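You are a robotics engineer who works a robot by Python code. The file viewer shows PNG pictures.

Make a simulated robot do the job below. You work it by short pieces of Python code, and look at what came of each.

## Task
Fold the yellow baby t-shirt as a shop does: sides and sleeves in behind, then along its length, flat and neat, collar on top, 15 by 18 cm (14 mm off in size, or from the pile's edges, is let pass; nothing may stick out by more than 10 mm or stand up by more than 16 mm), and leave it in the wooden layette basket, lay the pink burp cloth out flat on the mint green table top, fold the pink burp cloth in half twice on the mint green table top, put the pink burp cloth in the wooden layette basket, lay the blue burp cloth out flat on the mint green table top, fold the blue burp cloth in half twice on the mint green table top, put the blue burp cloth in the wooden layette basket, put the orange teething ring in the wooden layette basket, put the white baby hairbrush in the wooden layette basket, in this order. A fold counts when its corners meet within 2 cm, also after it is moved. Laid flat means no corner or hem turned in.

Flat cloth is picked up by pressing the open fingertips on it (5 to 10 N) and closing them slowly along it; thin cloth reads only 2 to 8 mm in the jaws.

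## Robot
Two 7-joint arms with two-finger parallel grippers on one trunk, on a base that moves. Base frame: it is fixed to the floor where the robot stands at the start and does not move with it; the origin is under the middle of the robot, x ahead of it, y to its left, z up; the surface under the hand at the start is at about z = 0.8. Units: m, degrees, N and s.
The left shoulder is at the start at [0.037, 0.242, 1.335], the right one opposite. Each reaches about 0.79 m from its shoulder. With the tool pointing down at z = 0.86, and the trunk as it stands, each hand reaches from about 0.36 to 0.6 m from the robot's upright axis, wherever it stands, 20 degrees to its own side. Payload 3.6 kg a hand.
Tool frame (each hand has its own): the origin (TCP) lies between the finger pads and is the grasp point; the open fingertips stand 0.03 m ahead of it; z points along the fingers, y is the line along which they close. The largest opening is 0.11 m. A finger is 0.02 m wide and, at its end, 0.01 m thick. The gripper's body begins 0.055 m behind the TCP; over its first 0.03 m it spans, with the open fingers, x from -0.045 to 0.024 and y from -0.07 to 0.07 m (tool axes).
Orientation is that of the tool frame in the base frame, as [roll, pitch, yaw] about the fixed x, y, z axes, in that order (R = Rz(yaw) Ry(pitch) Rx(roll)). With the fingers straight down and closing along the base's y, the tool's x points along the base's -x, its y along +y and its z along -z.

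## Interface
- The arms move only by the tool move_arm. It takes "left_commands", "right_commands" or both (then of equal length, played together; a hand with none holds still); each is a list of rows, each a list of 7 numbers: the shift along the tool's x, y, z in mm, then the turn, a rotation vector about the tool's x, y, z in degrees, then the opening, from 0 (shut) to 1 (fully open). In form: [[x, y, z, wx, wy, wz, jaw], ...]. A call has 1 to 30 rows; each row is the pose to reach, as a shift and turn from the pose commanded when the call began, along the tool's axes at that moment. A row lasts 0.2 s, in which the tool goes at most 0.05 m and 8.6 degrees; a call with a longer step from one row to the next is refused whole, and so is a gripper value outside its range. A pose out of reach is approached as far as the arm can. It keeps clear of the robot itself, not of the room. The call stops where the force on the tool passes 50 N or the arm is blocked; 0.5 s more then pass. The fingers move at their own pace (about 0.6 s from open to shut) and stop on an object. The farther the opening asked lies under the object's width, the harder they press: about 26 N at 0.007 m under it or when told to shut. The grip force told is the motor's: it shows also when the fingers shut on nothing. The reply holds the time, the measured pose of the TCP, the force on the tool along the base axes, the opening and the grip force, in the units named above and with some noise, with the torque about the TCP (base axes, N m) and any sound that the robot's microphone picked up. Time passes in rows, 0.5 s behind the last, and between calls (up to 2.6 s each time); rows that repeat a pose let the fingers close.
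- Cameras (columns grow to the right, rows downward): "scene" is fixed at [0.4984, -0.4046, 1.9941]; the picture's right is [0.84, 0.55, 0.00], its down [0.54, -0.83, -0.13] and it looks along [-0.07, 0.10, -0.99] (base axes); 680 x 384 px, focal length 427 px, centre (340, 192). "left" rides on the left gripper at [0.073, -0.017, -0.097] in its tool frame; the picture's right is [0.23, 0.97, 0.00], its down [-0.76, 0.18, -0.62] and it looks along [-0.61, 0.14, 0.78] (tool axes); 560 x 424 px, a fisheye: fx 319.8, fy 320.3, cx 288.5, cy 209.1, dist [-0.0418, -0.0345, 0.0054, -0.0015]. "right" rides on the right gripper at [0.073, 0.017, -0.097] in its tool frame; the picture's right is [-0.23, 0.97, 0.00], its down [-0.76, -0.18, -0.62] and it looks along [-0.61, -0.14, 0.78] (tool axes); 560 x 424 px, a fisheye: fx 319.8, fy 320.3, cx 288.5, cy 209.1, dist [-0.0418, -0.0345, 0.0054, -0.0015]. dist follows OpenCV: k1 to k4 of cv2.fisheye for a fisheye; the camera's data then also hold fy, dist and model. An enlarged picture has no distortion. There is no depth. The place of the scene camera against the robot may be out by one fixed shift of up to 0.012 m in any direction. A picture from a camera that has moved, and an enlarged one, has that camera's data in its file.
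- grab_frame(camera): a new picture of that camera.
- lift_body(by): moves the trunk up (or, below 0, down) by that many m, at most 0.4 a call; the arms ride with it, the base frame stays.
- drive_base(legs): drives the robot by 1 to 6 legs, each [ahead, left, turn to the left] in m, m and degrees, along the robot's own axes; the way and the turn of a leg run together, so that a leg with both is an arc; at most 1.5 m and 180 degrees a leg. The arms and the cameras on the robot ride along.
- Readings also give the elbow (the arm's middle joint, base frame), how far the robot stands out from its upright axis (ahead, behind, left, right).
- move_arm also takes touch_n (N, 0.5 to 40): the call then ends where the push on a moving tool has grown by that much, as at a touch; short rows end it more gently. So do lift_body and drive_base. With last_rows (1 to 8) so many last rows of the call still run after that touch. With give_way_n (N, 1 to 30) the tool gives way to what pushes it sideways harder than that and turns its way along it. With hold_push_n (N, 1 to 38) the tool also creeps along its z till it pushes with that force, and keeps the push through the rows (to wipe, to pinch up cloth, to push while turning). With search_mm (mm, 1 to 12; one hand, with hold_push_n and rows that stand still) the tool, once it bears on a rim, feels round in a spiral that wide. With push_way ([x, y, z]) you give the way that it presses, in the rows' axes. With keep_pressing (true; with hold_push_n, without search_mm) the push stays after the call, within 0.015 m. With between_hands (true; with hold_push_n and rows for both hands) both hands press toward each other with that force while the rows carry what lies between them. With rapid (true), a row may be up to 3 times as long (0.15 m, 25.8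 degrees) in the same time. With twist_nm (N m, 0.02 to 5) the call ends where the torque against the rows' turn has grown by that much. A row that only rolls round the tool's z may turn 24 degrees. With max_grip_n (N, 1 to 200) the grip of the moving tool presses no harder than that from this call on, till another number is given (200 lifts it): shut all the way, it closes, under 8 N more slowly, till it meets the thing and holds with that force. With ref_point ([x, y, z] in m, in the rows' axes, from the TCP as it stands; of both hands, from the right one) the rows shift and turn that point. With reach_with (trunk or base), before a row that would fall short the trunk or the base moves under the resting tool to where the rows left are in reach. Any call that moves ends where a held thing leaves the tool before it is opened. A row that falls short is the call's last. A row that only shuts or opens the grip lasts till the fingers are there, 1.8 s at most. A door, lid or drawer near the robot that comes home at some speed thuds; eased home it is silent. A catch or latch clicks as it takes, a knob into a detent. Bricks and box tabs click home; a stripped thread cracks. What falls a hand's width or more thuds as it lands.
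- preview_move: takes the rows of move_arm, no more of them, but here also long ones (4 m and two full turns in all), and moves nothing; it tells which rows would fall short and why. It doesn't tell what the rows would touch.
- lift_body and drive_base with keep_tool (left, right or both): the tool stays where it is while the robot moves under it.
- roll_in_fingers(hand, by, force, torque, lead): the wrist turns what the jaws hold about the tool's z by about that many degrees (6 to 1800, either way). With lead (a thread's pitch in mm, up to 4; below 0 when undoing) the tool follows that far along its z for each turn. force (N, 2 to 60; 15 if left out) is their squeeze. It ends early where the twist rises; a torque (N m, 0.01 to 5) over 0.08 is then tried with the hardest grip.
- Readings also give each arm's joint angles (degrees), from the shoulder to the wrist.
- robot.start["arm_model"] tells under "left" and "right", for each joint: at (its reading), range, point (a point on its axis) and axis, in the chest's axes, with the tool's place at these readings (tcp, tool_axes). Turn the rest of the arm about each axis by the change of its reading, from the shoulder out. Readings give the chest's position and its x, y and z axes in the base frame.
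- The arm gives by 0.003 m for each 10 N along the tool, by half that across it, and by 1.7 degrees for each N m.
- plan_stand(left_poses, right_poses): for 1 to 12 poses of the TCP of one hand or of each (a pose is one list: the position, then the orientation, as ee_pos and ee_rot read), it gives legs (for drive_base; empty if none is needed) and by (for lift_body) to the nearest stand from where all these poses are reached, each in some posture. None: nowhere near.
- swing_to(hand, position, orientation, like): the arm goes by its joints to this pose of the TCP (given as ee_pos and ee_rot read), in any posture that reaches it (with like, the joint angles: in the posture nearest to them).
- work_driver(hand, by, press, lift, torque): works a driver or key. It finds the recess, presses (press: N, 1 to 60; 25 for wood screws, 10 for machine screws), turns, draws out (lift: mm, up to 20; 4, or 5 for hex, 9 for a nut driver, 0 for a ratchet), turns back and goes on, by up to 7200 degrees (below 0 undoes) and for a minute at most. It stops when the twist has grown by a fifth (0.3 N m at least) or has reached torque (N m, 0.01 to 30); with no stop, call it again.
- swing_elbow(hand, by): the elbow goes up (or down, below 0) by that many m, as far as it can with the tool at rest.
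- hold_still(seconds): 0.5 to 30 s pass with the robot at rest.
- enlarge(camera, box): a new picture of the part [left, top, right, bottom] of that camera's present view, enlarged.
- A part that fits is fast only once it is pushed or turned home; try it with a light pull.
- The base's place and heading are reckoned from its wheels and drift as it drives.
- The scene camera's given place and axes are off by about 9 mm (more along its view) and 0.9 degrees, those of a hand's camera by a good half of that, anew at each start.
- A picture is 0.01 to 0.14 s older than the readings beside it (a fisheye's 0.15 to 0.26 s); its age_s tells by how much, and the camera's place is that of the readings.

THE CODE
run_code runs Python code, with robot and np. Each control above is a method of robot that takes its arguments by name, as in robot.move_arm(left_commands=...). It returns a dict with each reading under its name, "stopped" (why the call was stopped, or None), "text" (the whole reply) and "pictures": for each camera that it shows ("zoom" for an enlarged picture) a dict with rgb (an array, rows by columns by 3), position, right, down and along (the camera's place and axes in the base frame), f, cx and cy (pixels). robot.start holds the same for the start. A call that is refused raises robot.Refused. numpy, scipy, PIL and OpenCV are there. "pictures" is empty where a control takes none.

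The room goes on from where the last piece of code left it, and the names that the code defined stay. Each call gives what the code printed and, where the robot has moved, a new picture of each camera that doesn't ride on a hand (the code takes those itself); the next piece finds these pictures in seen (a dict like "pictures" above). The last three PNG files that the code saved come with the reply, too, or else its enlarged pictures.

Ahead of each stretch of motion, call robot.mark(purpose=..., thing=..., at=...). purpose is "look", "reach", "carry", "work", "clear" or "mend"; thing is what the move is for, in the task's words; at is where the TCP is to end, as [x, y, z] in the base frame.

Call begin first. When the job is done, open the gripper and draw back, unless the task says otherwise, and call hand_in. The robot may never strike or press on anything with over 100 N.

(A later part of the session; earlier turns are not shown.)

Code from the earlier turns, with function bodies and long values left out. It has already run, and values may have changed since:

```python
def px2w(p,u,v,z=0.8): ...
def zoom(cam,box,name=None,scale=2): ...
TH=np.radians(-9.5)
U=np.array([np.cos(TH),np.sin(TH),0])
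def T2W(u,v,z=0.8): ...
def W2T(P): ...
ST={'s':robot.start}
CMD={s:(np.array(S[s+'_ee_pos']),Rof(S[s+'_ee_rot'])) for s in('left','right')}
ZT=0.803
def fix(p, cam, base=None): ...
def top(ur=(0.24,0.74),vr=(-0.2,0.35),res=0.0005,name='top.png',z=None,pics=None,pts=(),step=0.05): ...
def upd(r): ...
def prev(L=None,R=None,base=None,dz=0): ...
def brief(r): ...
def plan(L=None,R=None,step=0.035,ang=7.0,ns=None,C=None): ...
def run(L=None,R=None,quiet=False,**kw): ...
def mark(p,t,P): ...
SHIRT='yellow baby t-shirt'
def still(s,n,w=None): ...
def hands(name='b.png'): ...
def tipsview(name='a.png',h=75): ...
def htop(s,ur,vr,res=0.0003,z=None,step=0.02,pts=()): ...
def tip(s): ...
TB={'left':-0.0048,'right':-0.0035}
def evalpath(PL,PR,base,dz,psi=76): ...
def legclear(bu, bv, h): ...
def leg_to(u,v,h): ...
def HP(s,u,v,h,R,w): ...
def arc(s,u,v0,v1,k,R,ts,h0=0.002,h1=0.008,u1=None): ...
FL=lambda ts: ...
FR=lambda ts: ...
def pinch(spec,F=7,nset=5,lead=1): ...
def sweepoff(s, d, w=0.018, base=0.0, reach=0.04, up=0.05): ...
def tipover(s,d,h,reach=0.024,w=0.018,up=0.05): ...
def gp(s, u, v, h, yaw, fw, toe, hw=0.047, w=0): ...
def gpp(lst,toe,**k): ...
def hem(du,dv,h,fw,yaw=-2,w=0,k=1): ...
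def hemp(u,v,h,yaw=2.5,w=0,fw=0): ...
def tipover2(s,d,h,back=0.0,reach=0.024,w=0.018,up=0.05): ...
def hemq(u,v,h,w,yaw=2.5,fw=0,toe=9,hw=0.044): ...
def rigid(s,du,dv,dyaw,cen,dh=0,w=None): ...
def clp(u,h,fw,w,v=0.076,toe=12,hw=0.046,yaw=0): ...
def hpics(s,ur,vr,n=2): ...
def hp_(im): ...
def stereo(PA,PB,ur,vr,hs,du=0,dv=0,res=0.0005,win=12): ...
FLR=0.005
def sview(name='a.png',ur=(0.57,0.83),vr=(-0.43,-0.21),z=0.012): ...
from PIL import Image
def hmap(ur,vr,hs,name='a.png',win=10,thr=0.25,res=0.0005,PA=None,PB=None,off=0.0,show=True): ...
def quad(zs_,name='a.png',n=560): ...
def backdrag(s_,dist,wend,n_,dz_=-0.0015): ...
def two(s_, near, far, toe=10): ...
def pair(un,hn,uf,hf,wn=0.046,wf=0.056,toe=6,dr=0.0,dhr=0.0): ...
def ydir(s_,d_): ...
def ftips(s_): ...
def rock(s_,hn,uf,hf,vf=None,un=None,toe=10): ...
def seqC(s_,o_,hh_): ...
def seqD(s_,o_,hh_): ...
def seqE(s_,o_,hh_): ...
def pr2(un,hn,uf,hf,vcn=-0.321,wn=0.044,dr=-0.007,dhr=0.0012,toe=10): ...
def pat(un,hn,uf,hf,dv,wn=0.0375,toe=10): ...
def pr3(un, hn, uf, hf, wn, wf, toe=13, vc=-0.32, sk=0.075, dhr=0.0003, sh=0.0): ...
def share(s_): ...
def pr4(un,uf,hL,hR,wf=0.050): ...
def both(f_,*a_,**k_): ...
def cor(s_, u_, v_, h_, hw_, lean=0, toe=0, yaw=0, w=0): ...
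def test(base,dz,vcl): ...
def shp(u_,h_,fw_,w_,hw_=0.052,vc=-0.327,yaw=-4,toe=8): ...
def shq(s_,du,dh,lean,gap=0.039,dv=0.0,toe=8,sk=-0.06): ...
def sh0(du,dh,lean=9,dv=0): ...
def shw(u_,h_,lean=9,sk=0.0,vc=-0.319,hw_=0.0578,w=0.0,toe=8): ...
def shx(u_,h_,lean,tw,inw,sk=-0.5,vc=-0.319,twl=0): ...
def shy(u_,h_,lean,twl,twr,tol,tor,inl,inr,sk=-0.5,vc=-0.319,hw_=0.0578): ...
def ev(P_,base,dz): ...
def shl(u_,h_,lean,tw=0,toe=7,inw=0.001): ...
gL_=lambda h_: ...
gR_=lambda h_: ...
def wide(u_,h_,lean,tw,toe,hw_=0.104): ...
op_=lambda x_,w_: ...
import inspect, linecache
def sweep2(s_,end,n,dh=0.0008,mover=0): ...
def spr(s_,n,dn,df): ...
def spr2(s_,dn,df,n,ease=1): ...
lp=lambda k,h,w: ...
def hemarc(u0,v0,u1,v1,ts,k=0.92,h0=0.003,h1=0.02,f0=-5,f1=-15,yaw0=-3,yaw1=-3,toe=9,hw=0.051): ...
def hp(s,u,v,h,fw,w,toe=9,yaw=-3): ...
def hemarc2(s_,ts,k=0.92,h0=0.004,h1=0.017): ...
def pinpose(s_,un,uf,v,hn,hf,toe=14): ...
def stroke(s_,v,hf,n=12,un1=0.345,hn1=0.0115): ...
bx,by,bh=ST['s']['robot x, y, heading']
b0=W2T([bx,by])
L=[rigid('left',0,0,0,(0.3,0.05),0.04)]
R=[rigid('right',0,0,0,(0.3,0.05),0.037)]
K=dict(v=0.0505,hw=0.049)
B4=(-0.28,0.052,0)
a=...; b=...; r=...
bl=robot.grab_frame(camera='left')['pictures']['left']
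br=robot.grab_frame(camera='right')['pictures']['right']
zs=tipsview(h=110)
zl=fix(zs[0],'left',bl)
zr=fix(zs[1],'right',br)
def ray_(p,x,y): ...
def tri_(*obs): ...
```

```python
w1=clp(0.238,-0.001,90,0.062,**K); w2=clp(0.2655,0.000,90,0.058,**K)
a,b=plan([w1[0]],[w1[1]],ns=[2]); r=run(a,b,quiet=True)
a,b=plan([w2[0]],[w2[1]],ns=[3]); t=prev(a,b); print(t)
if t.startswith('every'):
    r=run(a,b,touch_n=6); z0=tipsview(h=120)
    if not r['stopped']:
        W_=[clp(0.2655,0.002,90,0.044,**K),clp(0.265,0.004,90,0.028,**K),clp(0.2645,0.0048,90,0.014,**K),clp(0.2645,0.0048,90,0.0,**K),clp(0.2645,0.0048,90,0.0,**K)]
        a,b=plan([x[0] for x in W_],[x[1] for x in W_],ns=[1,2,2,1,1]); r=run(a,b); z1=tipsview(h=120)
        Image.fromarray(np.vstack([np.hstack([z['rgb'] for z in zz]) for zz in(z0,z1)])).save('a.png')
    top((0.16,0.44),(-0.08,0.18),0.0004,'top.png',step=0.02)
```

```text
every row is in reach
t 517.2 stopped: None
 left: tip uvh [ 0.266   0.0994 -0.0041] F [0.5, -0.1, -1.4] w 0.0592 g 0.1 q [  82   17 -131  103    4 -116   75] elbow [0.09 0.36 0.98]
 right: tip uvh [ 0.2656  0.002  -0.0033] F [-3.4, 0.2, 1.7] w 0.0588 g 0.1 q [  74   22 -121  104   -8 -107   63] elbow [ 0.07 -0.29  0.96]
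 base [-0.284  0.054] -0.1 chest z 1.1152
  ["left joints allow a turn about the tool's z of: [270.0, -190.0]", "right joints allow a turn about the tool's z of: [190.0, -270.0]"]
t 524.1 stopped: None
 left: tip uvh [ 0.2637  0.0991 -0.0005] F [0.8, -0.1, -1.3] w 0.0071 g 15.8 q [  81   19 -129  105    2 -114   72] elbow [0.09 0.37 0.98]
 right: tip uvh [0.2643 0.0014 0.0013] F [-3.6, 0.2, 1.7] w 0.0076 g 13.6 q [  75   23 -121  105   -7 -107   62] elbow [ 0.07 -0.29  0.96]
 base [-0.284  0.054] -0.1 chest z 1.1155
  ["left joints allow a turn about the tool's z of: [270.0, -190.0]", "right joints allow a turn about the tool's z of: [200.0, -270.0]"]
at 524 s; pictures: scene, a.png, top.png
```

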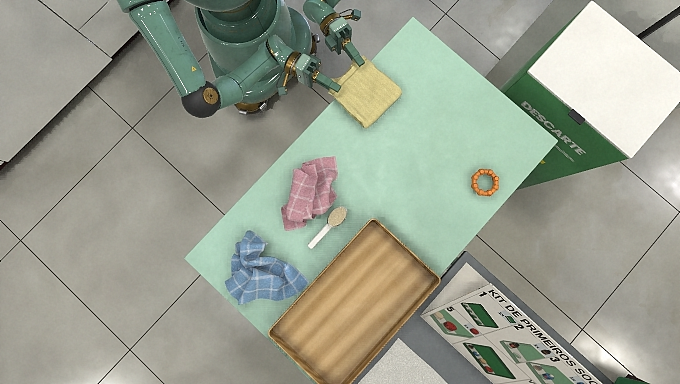

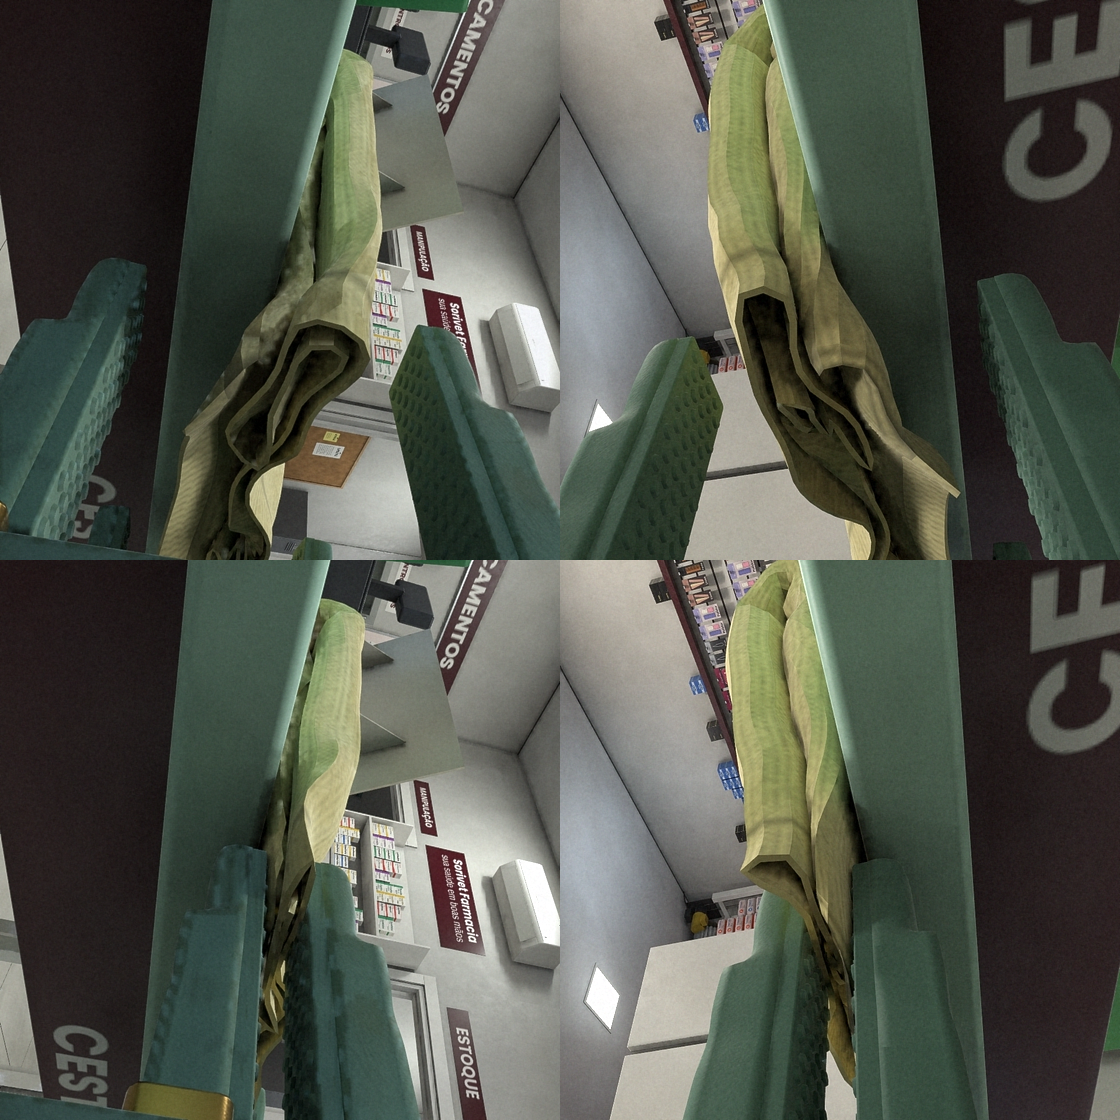

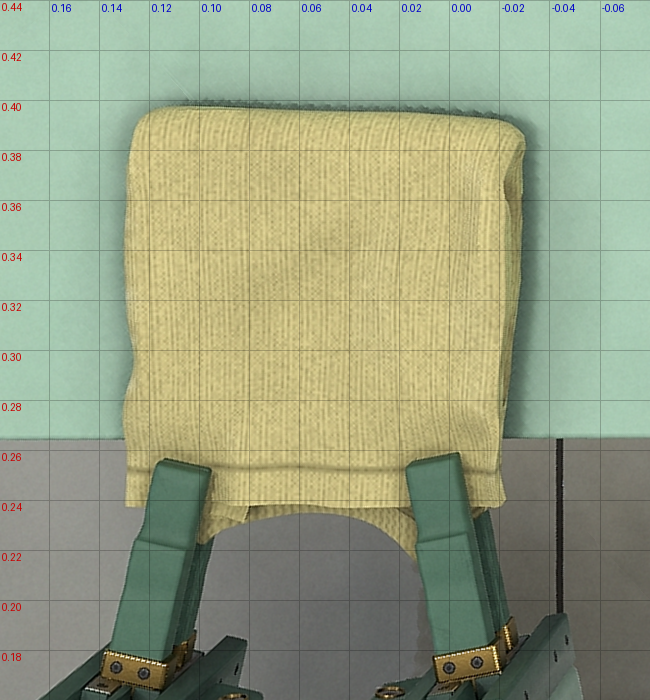

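```python
K=dict(v=0.0503,hw=0.049)
wps=[clp(0.264,0.016,86,0,**K),clp(0.272,0.06,55,0,**K),clp(0.278,0.122,20,0,**K),clp(0.270,0.170,5,0,**K),clp(0.255,0.22,0,0,**K)]
a,b=plan([w[0] for w in wps],[w[1] for w in wps],ns=[2,5,6,4,4]); t=prev(a,b); print(t)
if t.startswith('every'):
    mark('carry',SHIRT,T2W(0.745,-0.263,0.855)); r=run(a,b); hands(); tipsview(h=130); zoom('scene',[300,0,450,130],'c.png')
```

```text
every row is in reach
t 528.9 stopped: None
 left: tip uvh [0.2553 0.0994 0.2156] F [0.2, -0.4, -0.4] w 0.007 g 15.6 q [ 130   22 -106   86  148  -91   -4] elbow [0.09 0.38 1.24]
 right: tip uvh [0.2542 0.0014 0.2162] F [-1.1, 0.1, 0.7] w 0.0074 g 13.4 q [123  23 -97  86 144 -98   2] elbow [ 0.09 -0.29  1.21]
 base [-0.283  0.054] -0.1 chest z 1.1158
  ["left joints allow a turn about the tool's z of: [220.0, -190.0]", "right joints allow a turn about the tool's z of: [190.0, -220.0]"]
at 530 s; pictures: scene, b.png, a.png, c.png
```

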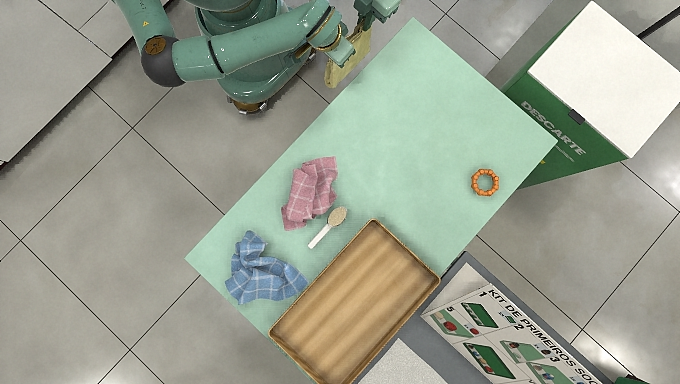

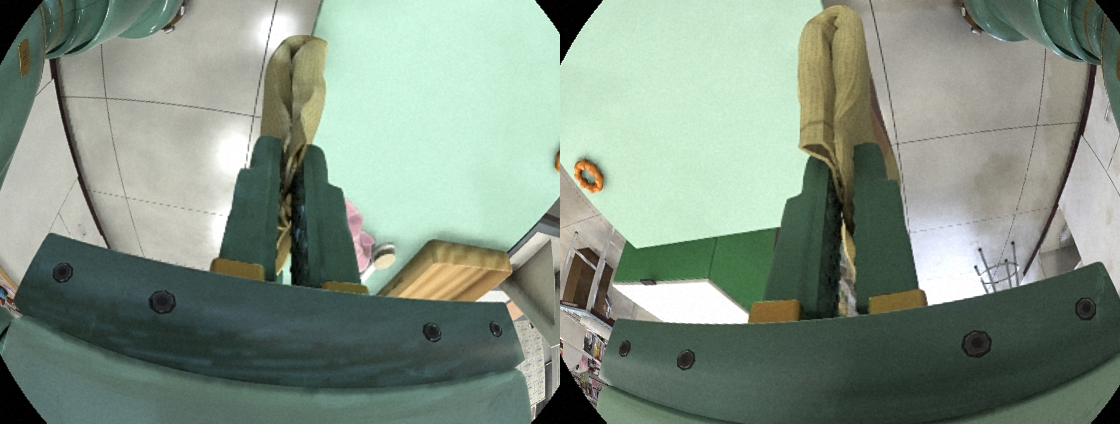

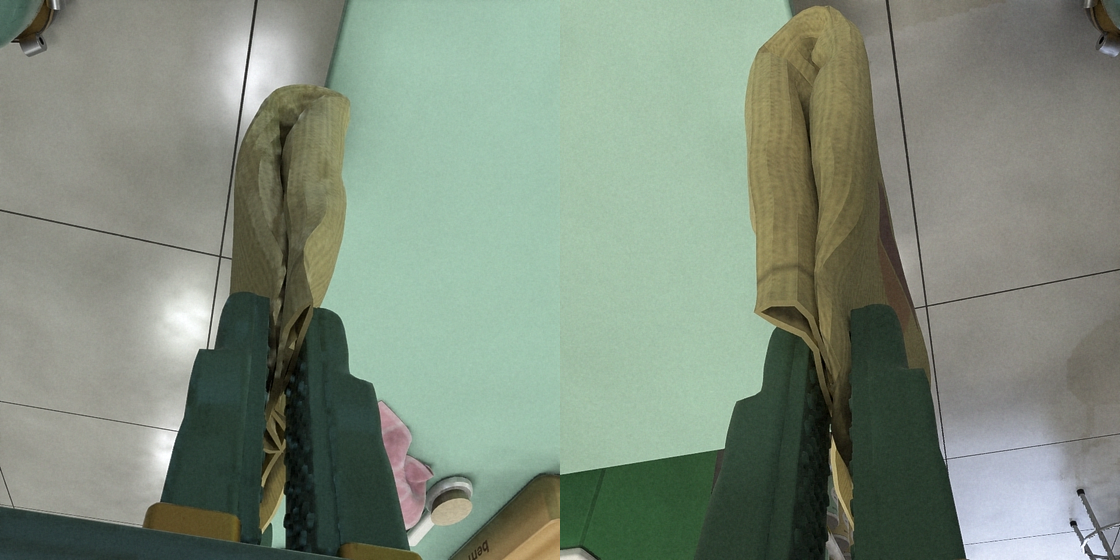

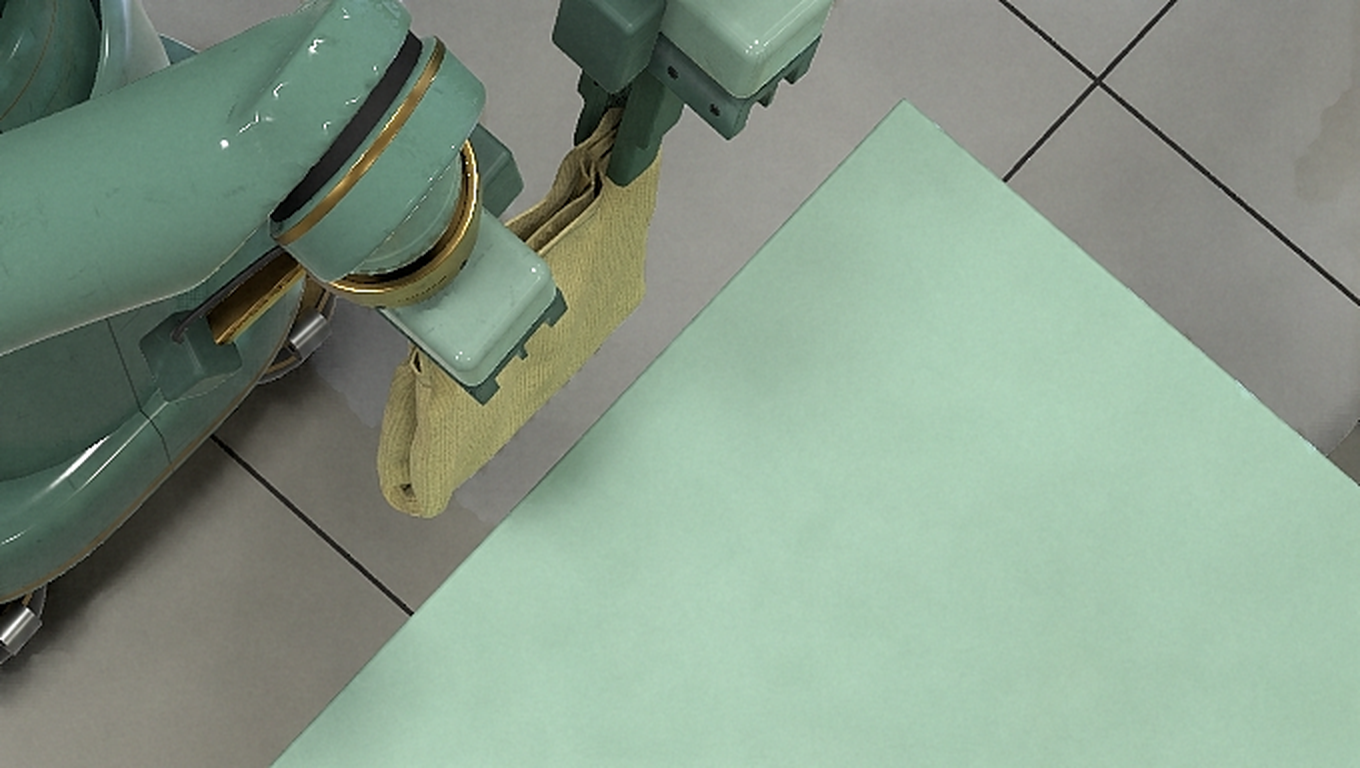

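```python
B5=(0.076,-0.308,0); print(legclear(*B5))
r=upd(robot.drive_base(legs=[leg_to(*B5)])); brief(r)
hands(); top(ur=(0.5,0.85),vr=(-0.65,-0.15),res=0.0006,step=0.02)
Image.fromarray(np.hstack([htop('left',(0.52,0.86),(-0.45,-0.17),res=0.0005,z=ZT+0.051),htop('right',(0.52,0.86),(-0.45,-0.17),res=0.0005,z=ZT+0.051)])).save('a.png')
```

```text
0.07807764064044151
t 536.7 stopped: None
 left: tip uvh [ 0.6235 -0.2699  0.2157] F [0.2, -0.7, -0.3] w 0.007 g 15.0 q [ 129   22 -107   86  148  -91   -4] elbow [0.45 0.01 1.24]
 right: tip uvh [ 0.6224 -0.3679  0.2164] F [-0.6, 0.0, 1.0] w 0.0074 g 13.7 q [123  23 -97  86 144 -98   2] elbow [ 0.46 -0.66  1.21]
 base [ 0.084 -0.322] 0.2 chest z 1.1159
at 537 s; pictures: scene, b.png, top.png, a.png
```

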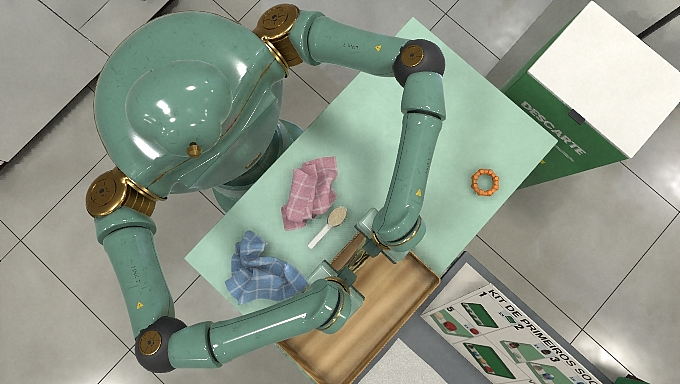

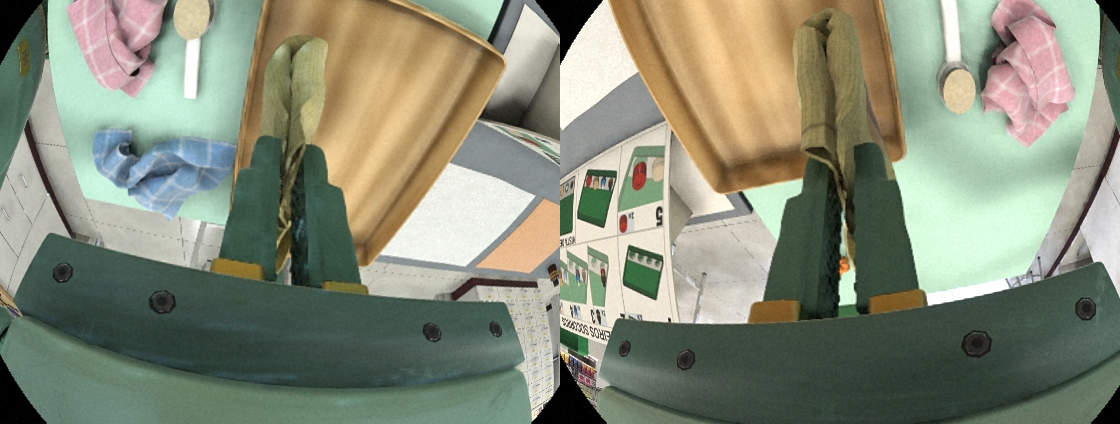

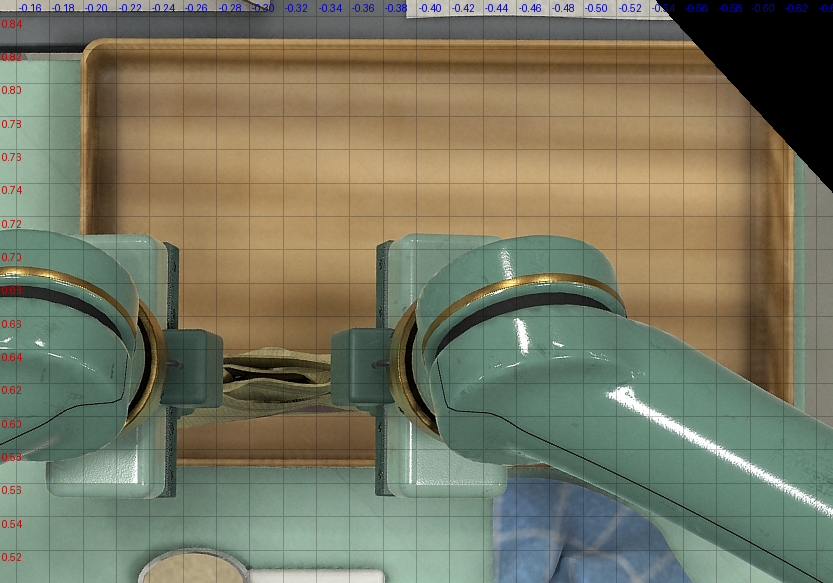

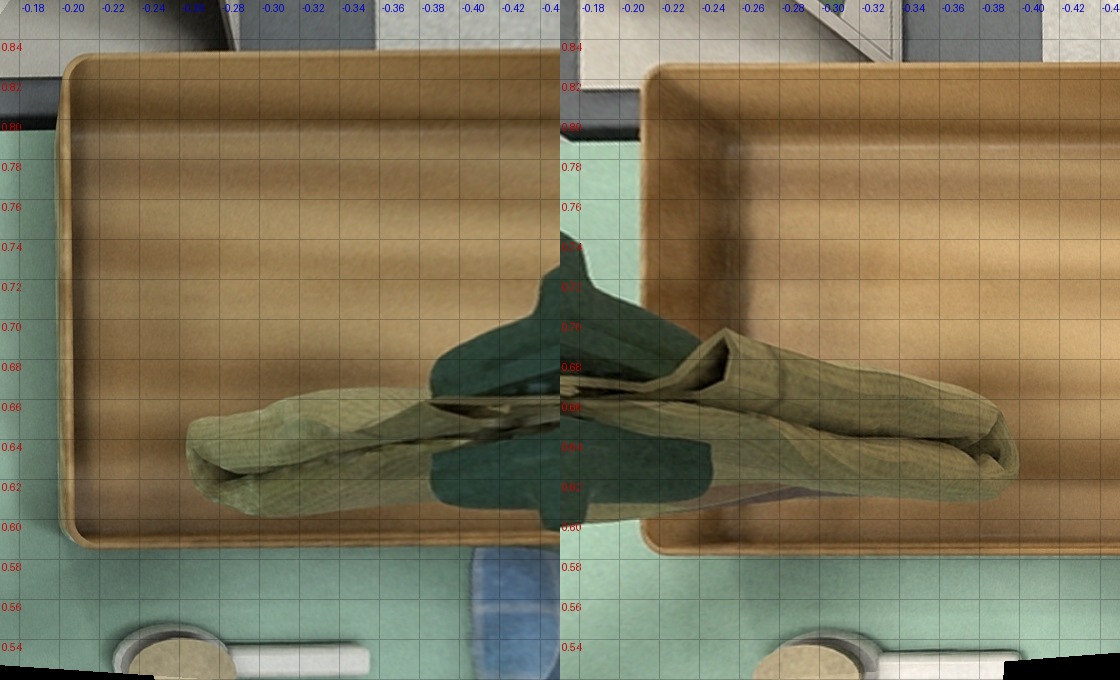

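```python
K=dict(v=-0.314,hw=0.049)
pts=[(0.615,0.178,0),(0.617,0.156,0),(0.628,0.142,1),(0.653,0.122,3),(0.683,0.094,5),(0.712,0.064,7),(0.733,0.041,7),(0.744,0.027,7)]
wps=[clp(u,h,f,0,**K) for u,h,f in pts]
a,b=plan([w[0] for w in wps],[w[1] for w in wps],ns=[3,2,2,2,3,3,3,2]); t=prev(a,b); print(t)
if t.startswith('every'):
    r=run(a[:15],b[:15]); hands(); top(ur=(0.55,0.85),vr=(-0.45,-0.17),res=0.0005,step=0.02)
    zs=[zoom('left',[100,0,400,250]),zoom('right',[180,0,480,250])]; Image.fromarray(np.hstack([z['rgb'] for z in zs])).save('a.png')
```

```text
every row is in reach
t 540.3 stopped: None
 left: tip uvh [ 0.7118 -0.265   0.0591] F [0.4, -0.4, -0.4] w 0.007 g 15.2 q [ 109   17 -108   71  124  -74  -19] elbow [ 0.49 -0.01  1.14]
 right: tip uvh [ 0.7121 -0.3637  0.0606] F [-1.3, 0.1, 1.4] w 0.0074 g 13.6 q [103  16 -97  69 118 -83 -14] elbow [ 0.49 -0.62  1.11]
 base [ 0.084 -0.322] 0.2 chest z 1.1162
  ["left joints allow a turn about the tool's z of: [160.0, -210.0]", "right joints allow a turn about the tool's z of: [210.0, -160.0]"]
at 541 s; pictures: scene, b.png, top.png, a.png
```

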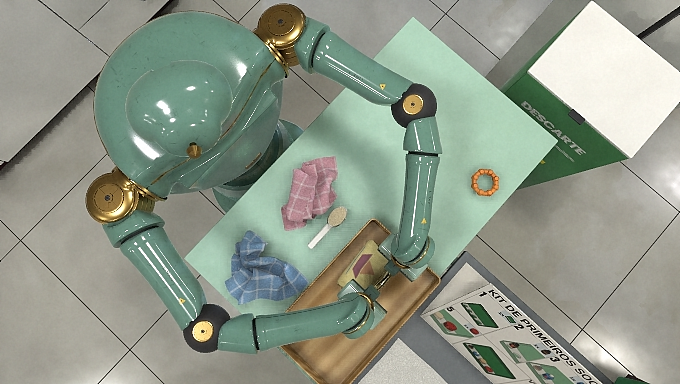

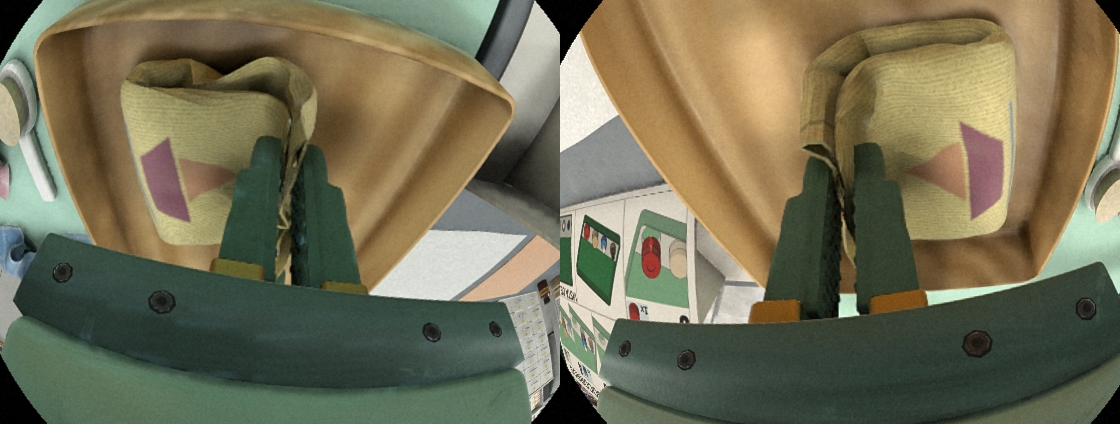

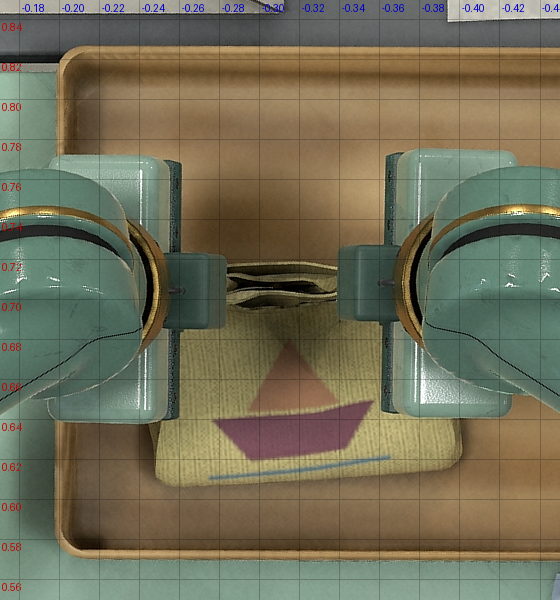

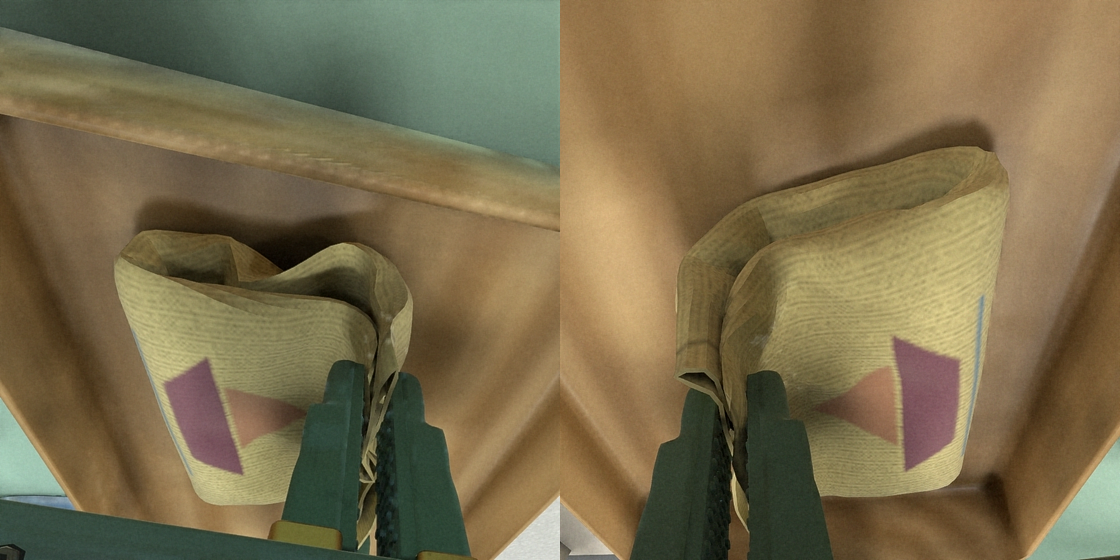

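```python
pts=[(0.736,0.054,8),(0.750,0.040,10)]
wps=[clp(u,h,f,0,**K) for u,h,f in pts]
a,b=plan([w[0] for w in wps],[w[1] for w in wps],ns=[3,3]); t=prev(a,b); print(t)
if t.startswith('every'):
    r=run(a,b); top(ur=(0.55,0.85),vr=(-0.45,-0.17),res=0.0005,step=0.02)
    zs=[zoom('left',[80,20,380,270]),zoom('right',[200,20,500,270])]; Image.fromarray(np.hstack([z['rgb'] for z in zs])).save('a.png')
```

```text
every row is in reach
t 542.6 stopped: None
 left: tip uvh [ 0.7498 -0.2651  0.0354] F [0.2, -0.5, -0.3] w 0.007 g 15.6 q [ 104   12 -106   59  121  -73  -26] elbow [ 0.49 -0.04  1.11]
 right: tip uvh [ 0.7501 -0.3617  0.0364] F [-1.3, 0.2, 1.6] w 0.0074 g 13.7 q [ 98  11 -95  57 114 -80 -23] elbow [ 0.49 -0.59  1.09]
 base [ 0.084 -0.322] 0.2 chest z 1.1162
  ["left joints allow a turn about the tool's z of: [150.0, -220.0]", "right joints allow a turn about the tool's z of: [220.0, -150.0]"]
at 544 s; pictures: scene, top.png, a.png
```

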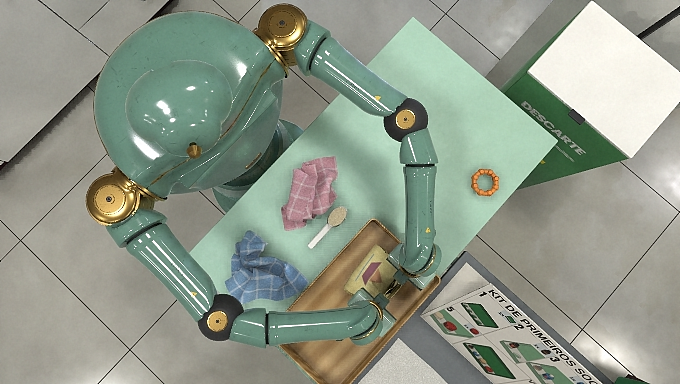

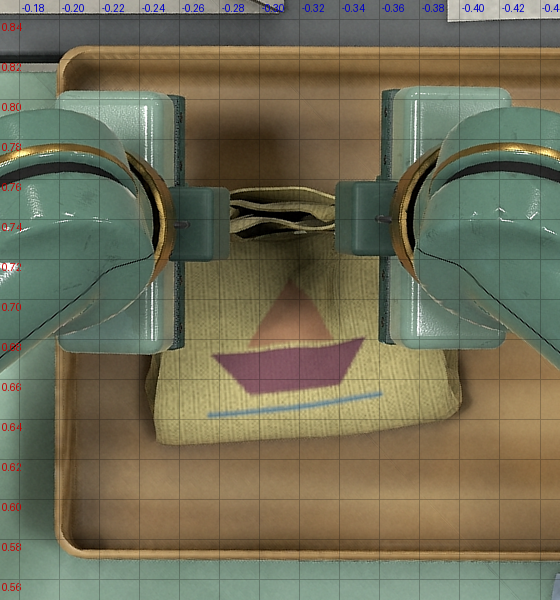

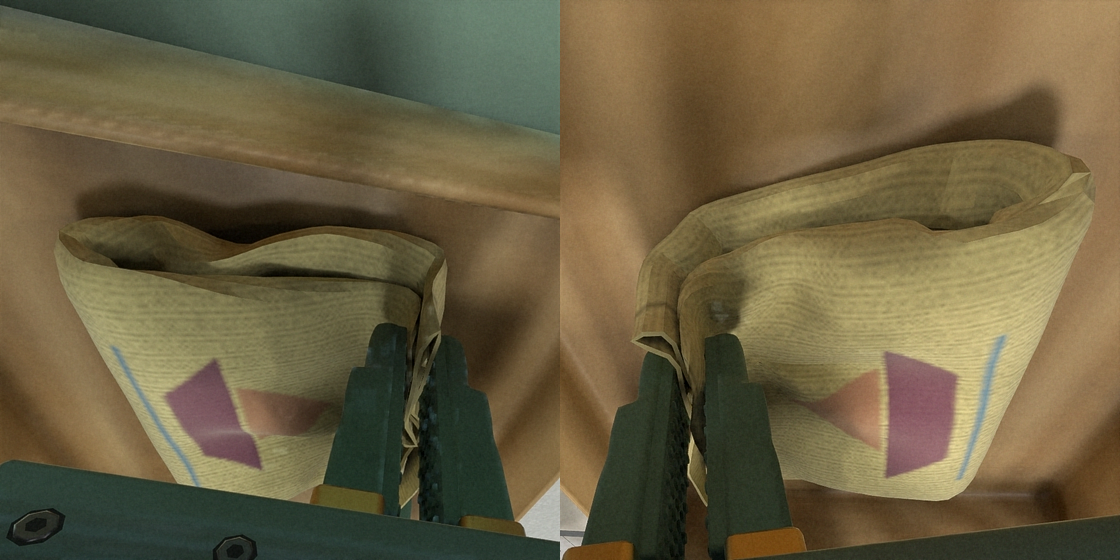

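```python
pts=[(0.751,0.026,8,0),(0.758,0.028,9,0.022),(0.773,0.031,12,0.022),(0.780,0.038,14,0.022),(0.778,0.060,14,0.022),(0.765,0.09,12,0.022)]
wps=[clp(u,h,f,w,**K) for u,h,f,w in pts]
a,b=plan([w[0] for w in wps],[w[1] for w in wps],ns=[3,2,3,2,2,2]); t=prev(a,b); print(t)
if t.startswith('every'):
    run(a[:3],b[:3],quiet=True)
    mark('clear',SHIRT,a[-1][0]); r=run(a[3:],b[3:]); hands(); top(ur=(0.55,0.85),vr=(-0.45,-0.17),res=0.0005,step=0.02)
    zs=[zoom('left',[60,0,380,250]),zoom('right',[200,0,520,250])]; Image.fromarray(np.hstack([z['rgb'] for z in zs])).save('a.png')
```

```text
every row is in reach
t 548.9 stopped: None
 left: tip uvh [ 0.7645 -0.2646  0.0847] F [0.1, -0.4, -0.7] w 0.022 g 0.1 q [ 108   12 -105   57  124  -77  -26] elbow [ 0.49 -0.04  1.13]
 right: tip uvh [ 0.7658 -0.3626  0.0861] F [-1.5, 0.3, 1.1] w 0.0215 g 0.1 q [103  10 -94  54 118 -84 -23] elbow [ 0.49 -0.59  1.11]
 base [ 0.084 -0.322] 0.2 chest z 1.1155
  ["left joints allow a turn about the tool's z of: [150.0, -220.0]", "right joints allow a turn about the tool's z of: [210.0, -150.0]"]
at 549 s; pictures: scene, b.png, top.png, a.png
```

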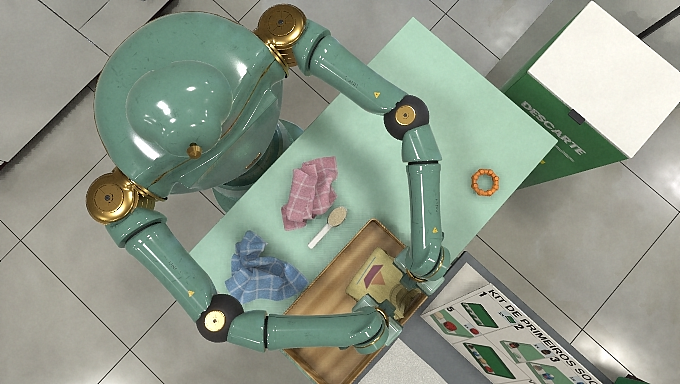

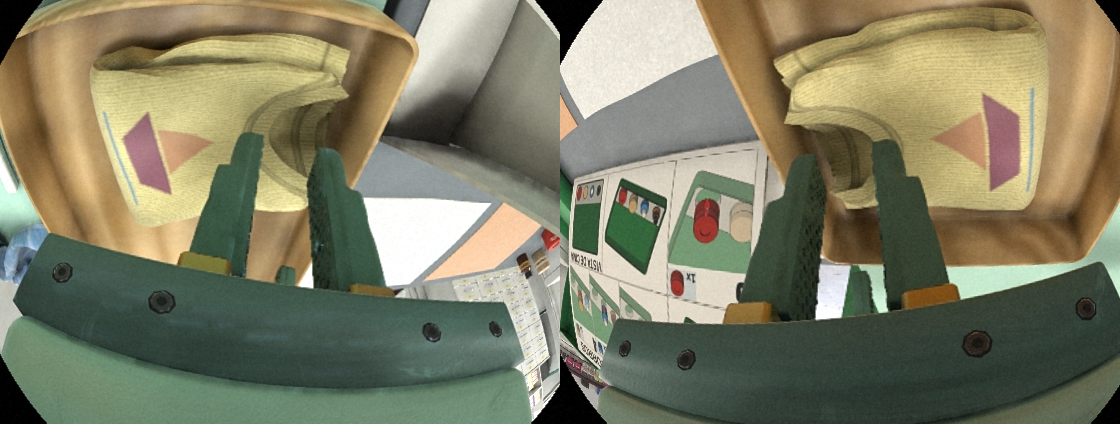

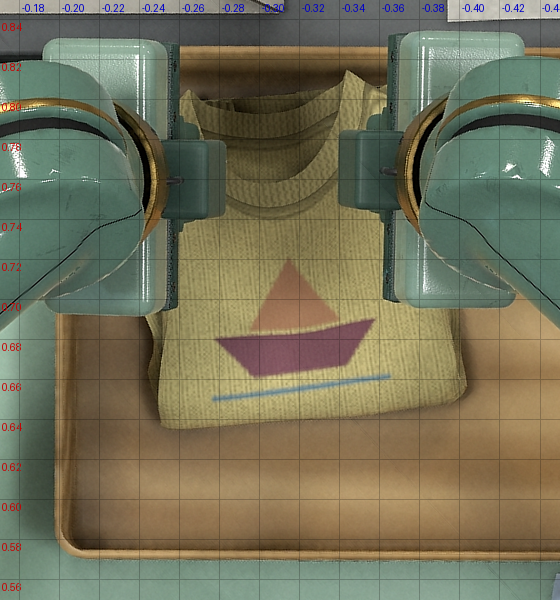

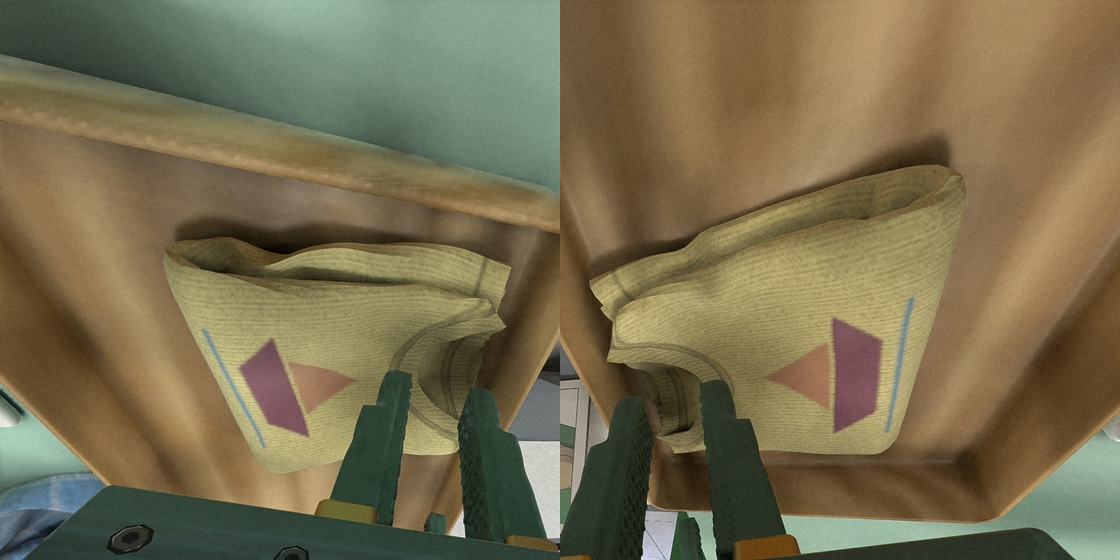

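```python
sview('a.png',(0.60,0.84),(-0.43,-0.21),z=0.016)
```

```text
at 549 s; pictures: a.png
```

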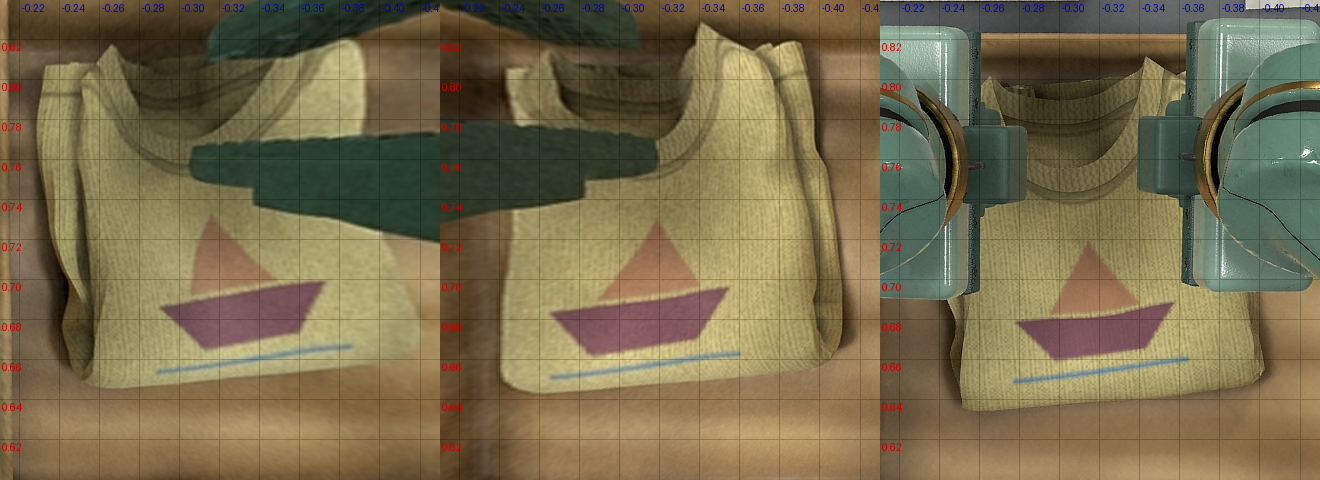

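```python
Hm,Sc=hmap((0.63,0.83),(-0.42,-0.22),np.arange(0.0,0.05,0.001),off=0.0042-FLR)
```

```text
du -0.002 0.323
     -23 -24 -25 -26 -27 -28 -29 -30 -31 -32 -33 -34 -35 -36 -37 -38 -39 -40 -41
0.82  20   9   .  16  16  28   .  -1   1   1   .   .   .   .  18  14  14   7  12
0.81   9   9  15  16   .   .   .   0   2  23  24  45   .   .  30  19  15  15  44
0.80   8   8  14   .   7   .  10   7   0   3  24  46   .  38  27  48  14  14  13
0.79   5  30  19  20  19  19  10   5   2   3  45  29  29  39  24  24  13  13  13
0.78   .  30  19   .   .  19   9   .   .  12  13  27   .  40   .  23  12  12   .
0.77   .   .   .   .   .   .   .   .   .   .   .   .   .  41   .   .   .   .   .
0.76   .   .   .   .   .   .   .   .   .   .   .   .   .   .   .   .   .   .   .
0.75   .   .   .   .   .   .  21  12   .   .   .  11  11   .   .   .   .   .   .
0.74   .   .   .   .   .   .   .  14   .   .   .  11   .   .   .   .   .   .   .
0.73   1  10  20   .   .   .   .   .  14  14   .   .   .   .   .   .   .   .   .
0.72  11  30  20  20   .   .   .   .  15  15  16   .   .   .   .   .   .   .   .
0.71  12  23  21  21   .  48   .   .  16  16  18  18  19  24   .   .   .   .  14
0.70  15  25  17  27   .  28  22  21  19  17  16  18  19  25  25   .   .   .   .
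0.69  16  17  32  27   .  29  24  22  19  17  16  17  26  25   .   .   .  28  19
0.68  15  16  25  25   .  30  30  30  26  25  24  26  26  26   .  16  18  28  20
0.67  16  25  24  24   .  30  30  30  26  24  24  24  26  21  48  46   .   .   .
0.66  17  18  24  24  28  27  25  23  23  23  22  22  20  18  15  39  39  39  22
0.65   .  23  37  19  19  16  18  18  17  15  12   8  10  11  11  13  44  44  40
0.64  39  43  19  19  13  13  14  14  14  10   6   3   6   8  47  43  41  40  40
at 549 s; pictures: a.png
```

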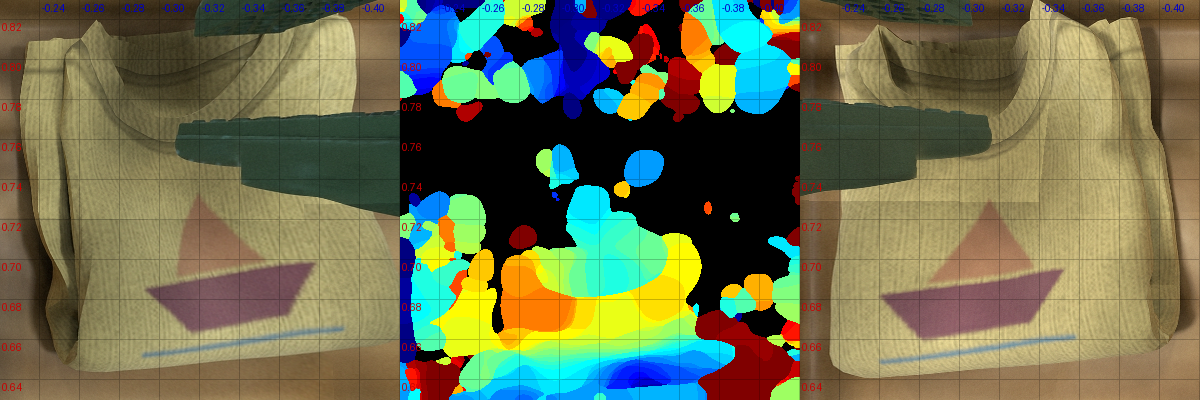

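```python
cen=(0.706,-0.320)
W_=[both(gp,cen[0],cen[1],0.055,5,0,11,hw=0.048,w=0.036),both(gp,cen[0],cen[1],0.022,5,0,11,hw=0.048,w=0.036)]
a,b=plan([x[0] for x in W_],[x[1] for x in W_],ns=[3,4]); t=prev(a,b); print(t,evalpath(a,b,None,0))
if t.startswith('every'):
    mark('work',SHIRT,a[-1][0]); run(a,b,quiet=True); run(still('left',6),still('right',6),hold_push_n=5); print(ftips('left'),ftips('right'))
    a,b=plan([rigid('left',-0.030,0.004,-4.5,cen)],[rigid('right',-0.030,0.004,-4.5,cen)],ns=[6]); run(a,b,hold_push_n=5)
    sview('a.png',(0.58,0.84),(-0.43,-0.21),z=0.012); hands()
```

```text
every row is in reach (34, np.float64(0.038), 56, np.float64(0.326))
t 552.4 stopped: None
 left: tip uvh [ 0.7026 -0.2739  0.0101] F [0.5, 0.7, 2.8] w 0.0354 g 0.1 q [ 103   12 -109   62  128  -77  -17] elbow [ 0.49 -0.04  1.11]
 right: tip uvh [ 0.7101 -0.3676  0.0145] F [-1.2, -0.4, 2.1] w 0.0356 g 0.0 q [ 97  11 -96  56 124 -88 -26] elbow [ 0.49 -0.59  1.08]
 base [ 0.084 -0.322] 0.2 chest z 1.1156
  ["left joints allow a turn about the tool's z of: [160.0, -210.0]", "right joints allow a turn about the tool's z of: [220.0, -150.0]"]
[array([ 0.683 , -0.2755,  0.0148]), array([ 0.7222, -0.2722,  0.015 ])] [array([ 0.6903, -0.3693,  0.018 ]), array([ 0.7298, -0.3659,  0.0181])]
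t 554.1 stopped: None
 left: tip uvh [ 0.6775 -0.2706  0.0087] F [1.9, -1.0, 5.6] w 0.0354 g 0.0 q [ 104   16 -109   72  125  -75  -17] elbow [ 0.49 -0.02  1.11]
 right: tip uvh [ 0.676  -0.3633  0.0118] F [-0.2, -0.5, 3.0] w 0.0355 g 0.0 q [ 98  16 -99  71 120 -84 -13] elbow [ 0.49 -0.62  1.09]
 base [ 0.084 -0.322] 0.2 chest z 1.1156
  ["left joints allow a turn about the tool's z of: [160.0, -210.0]", "right joints allow a turn about the tool's z of: [210.0, -160.0]"]
at 554 s; pictures: scene, a.png, b.png
```

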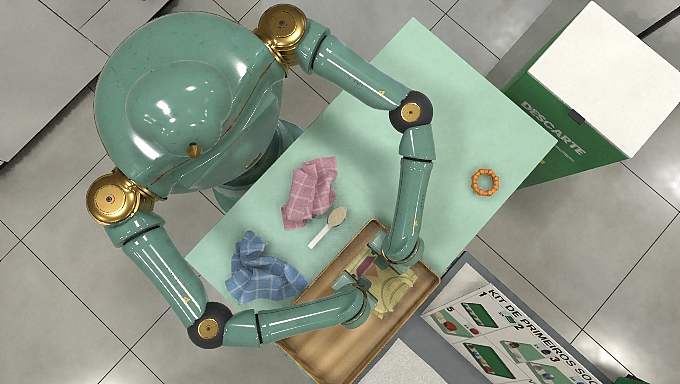

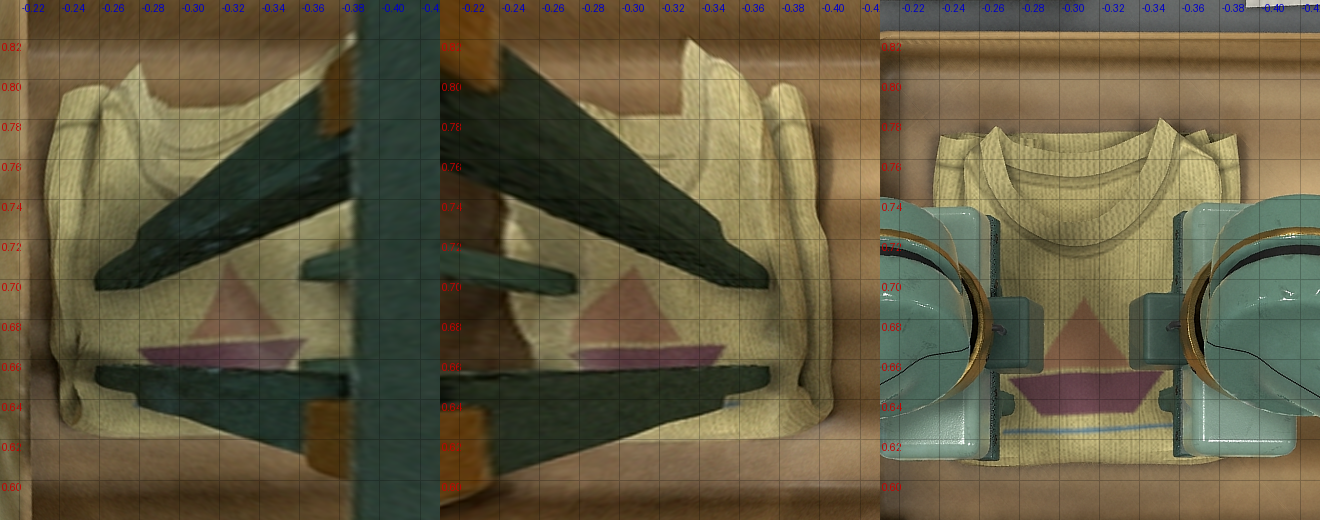

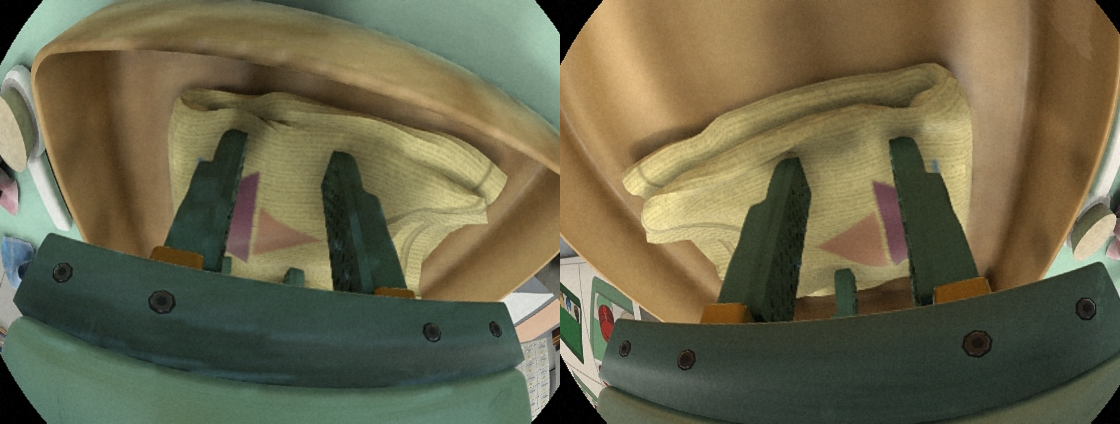

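```python
tl,tr=tip('left'),tip('right')
W_=[[HP('left',tl[0],tl[1],0.055,CMD['left'][1],0.036),HP('right',tr[0],tr[1],0.055,CMD['right'][1],0.036)],both(gp,0.715,-0.316,0.085,0,6,11,hw=0.052,w=0.004)]
a,b=plan([x[0] for x in W_],[x[1] for x in W_],ns=[2,3]); t=prev(a,b); print(t)
if t.startswith('every'):
    mark('work',SHIRT,both(gp,0.765,-0.316,0.02,0,6,11)[0][0]); run(a,b)
    sview('a.png',(0.58,0.84),(-0.43,-0.21),z=0.012)
    bl=robot.grab_frame(camera='left')['pictures']['left']; br=robot.grab_frame(camera='right')['pictures']['right']
    zs=[zoom('left',[280,40,480,240]),zoom('right',[100,40,300,240])]; zl=fix(zs[0],'left',bl); zr=fix(zs[1],'right',br); Image.fromarray(np.hstack([z['rgb'] for z in zs])).save('b.png')
```

```text
every row is in reach
t 555.9 stopped: None
 left: tip uvh [ 0.7138 -0.2643  0.0777] F [0.1, -0.5, -0.5] w 0.0049 g 0.0 q [ 110   16 -105   68  127  -81  -17] elbow [ 0.49 -0.02  1.14]
 right: tip uvh [ 0.7154 -0.3682  0.0798] F [-1.3, 0.3, 1.1] w 0.003 g 0.1 q [104  16 -95  67 122 -88 -14] elbow [ 0.49 -0.62  1.12]
 base [ 0.084 -0.322] 0.2 chest z 1.1155
  ["left joints allow a turn about the tool's z of: [160.0, -210.0]", "right joints allow a turn about the tool's z of: [210.0, -160.0]"]
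at 556 s; pictures: scene, a.png, b.png
```

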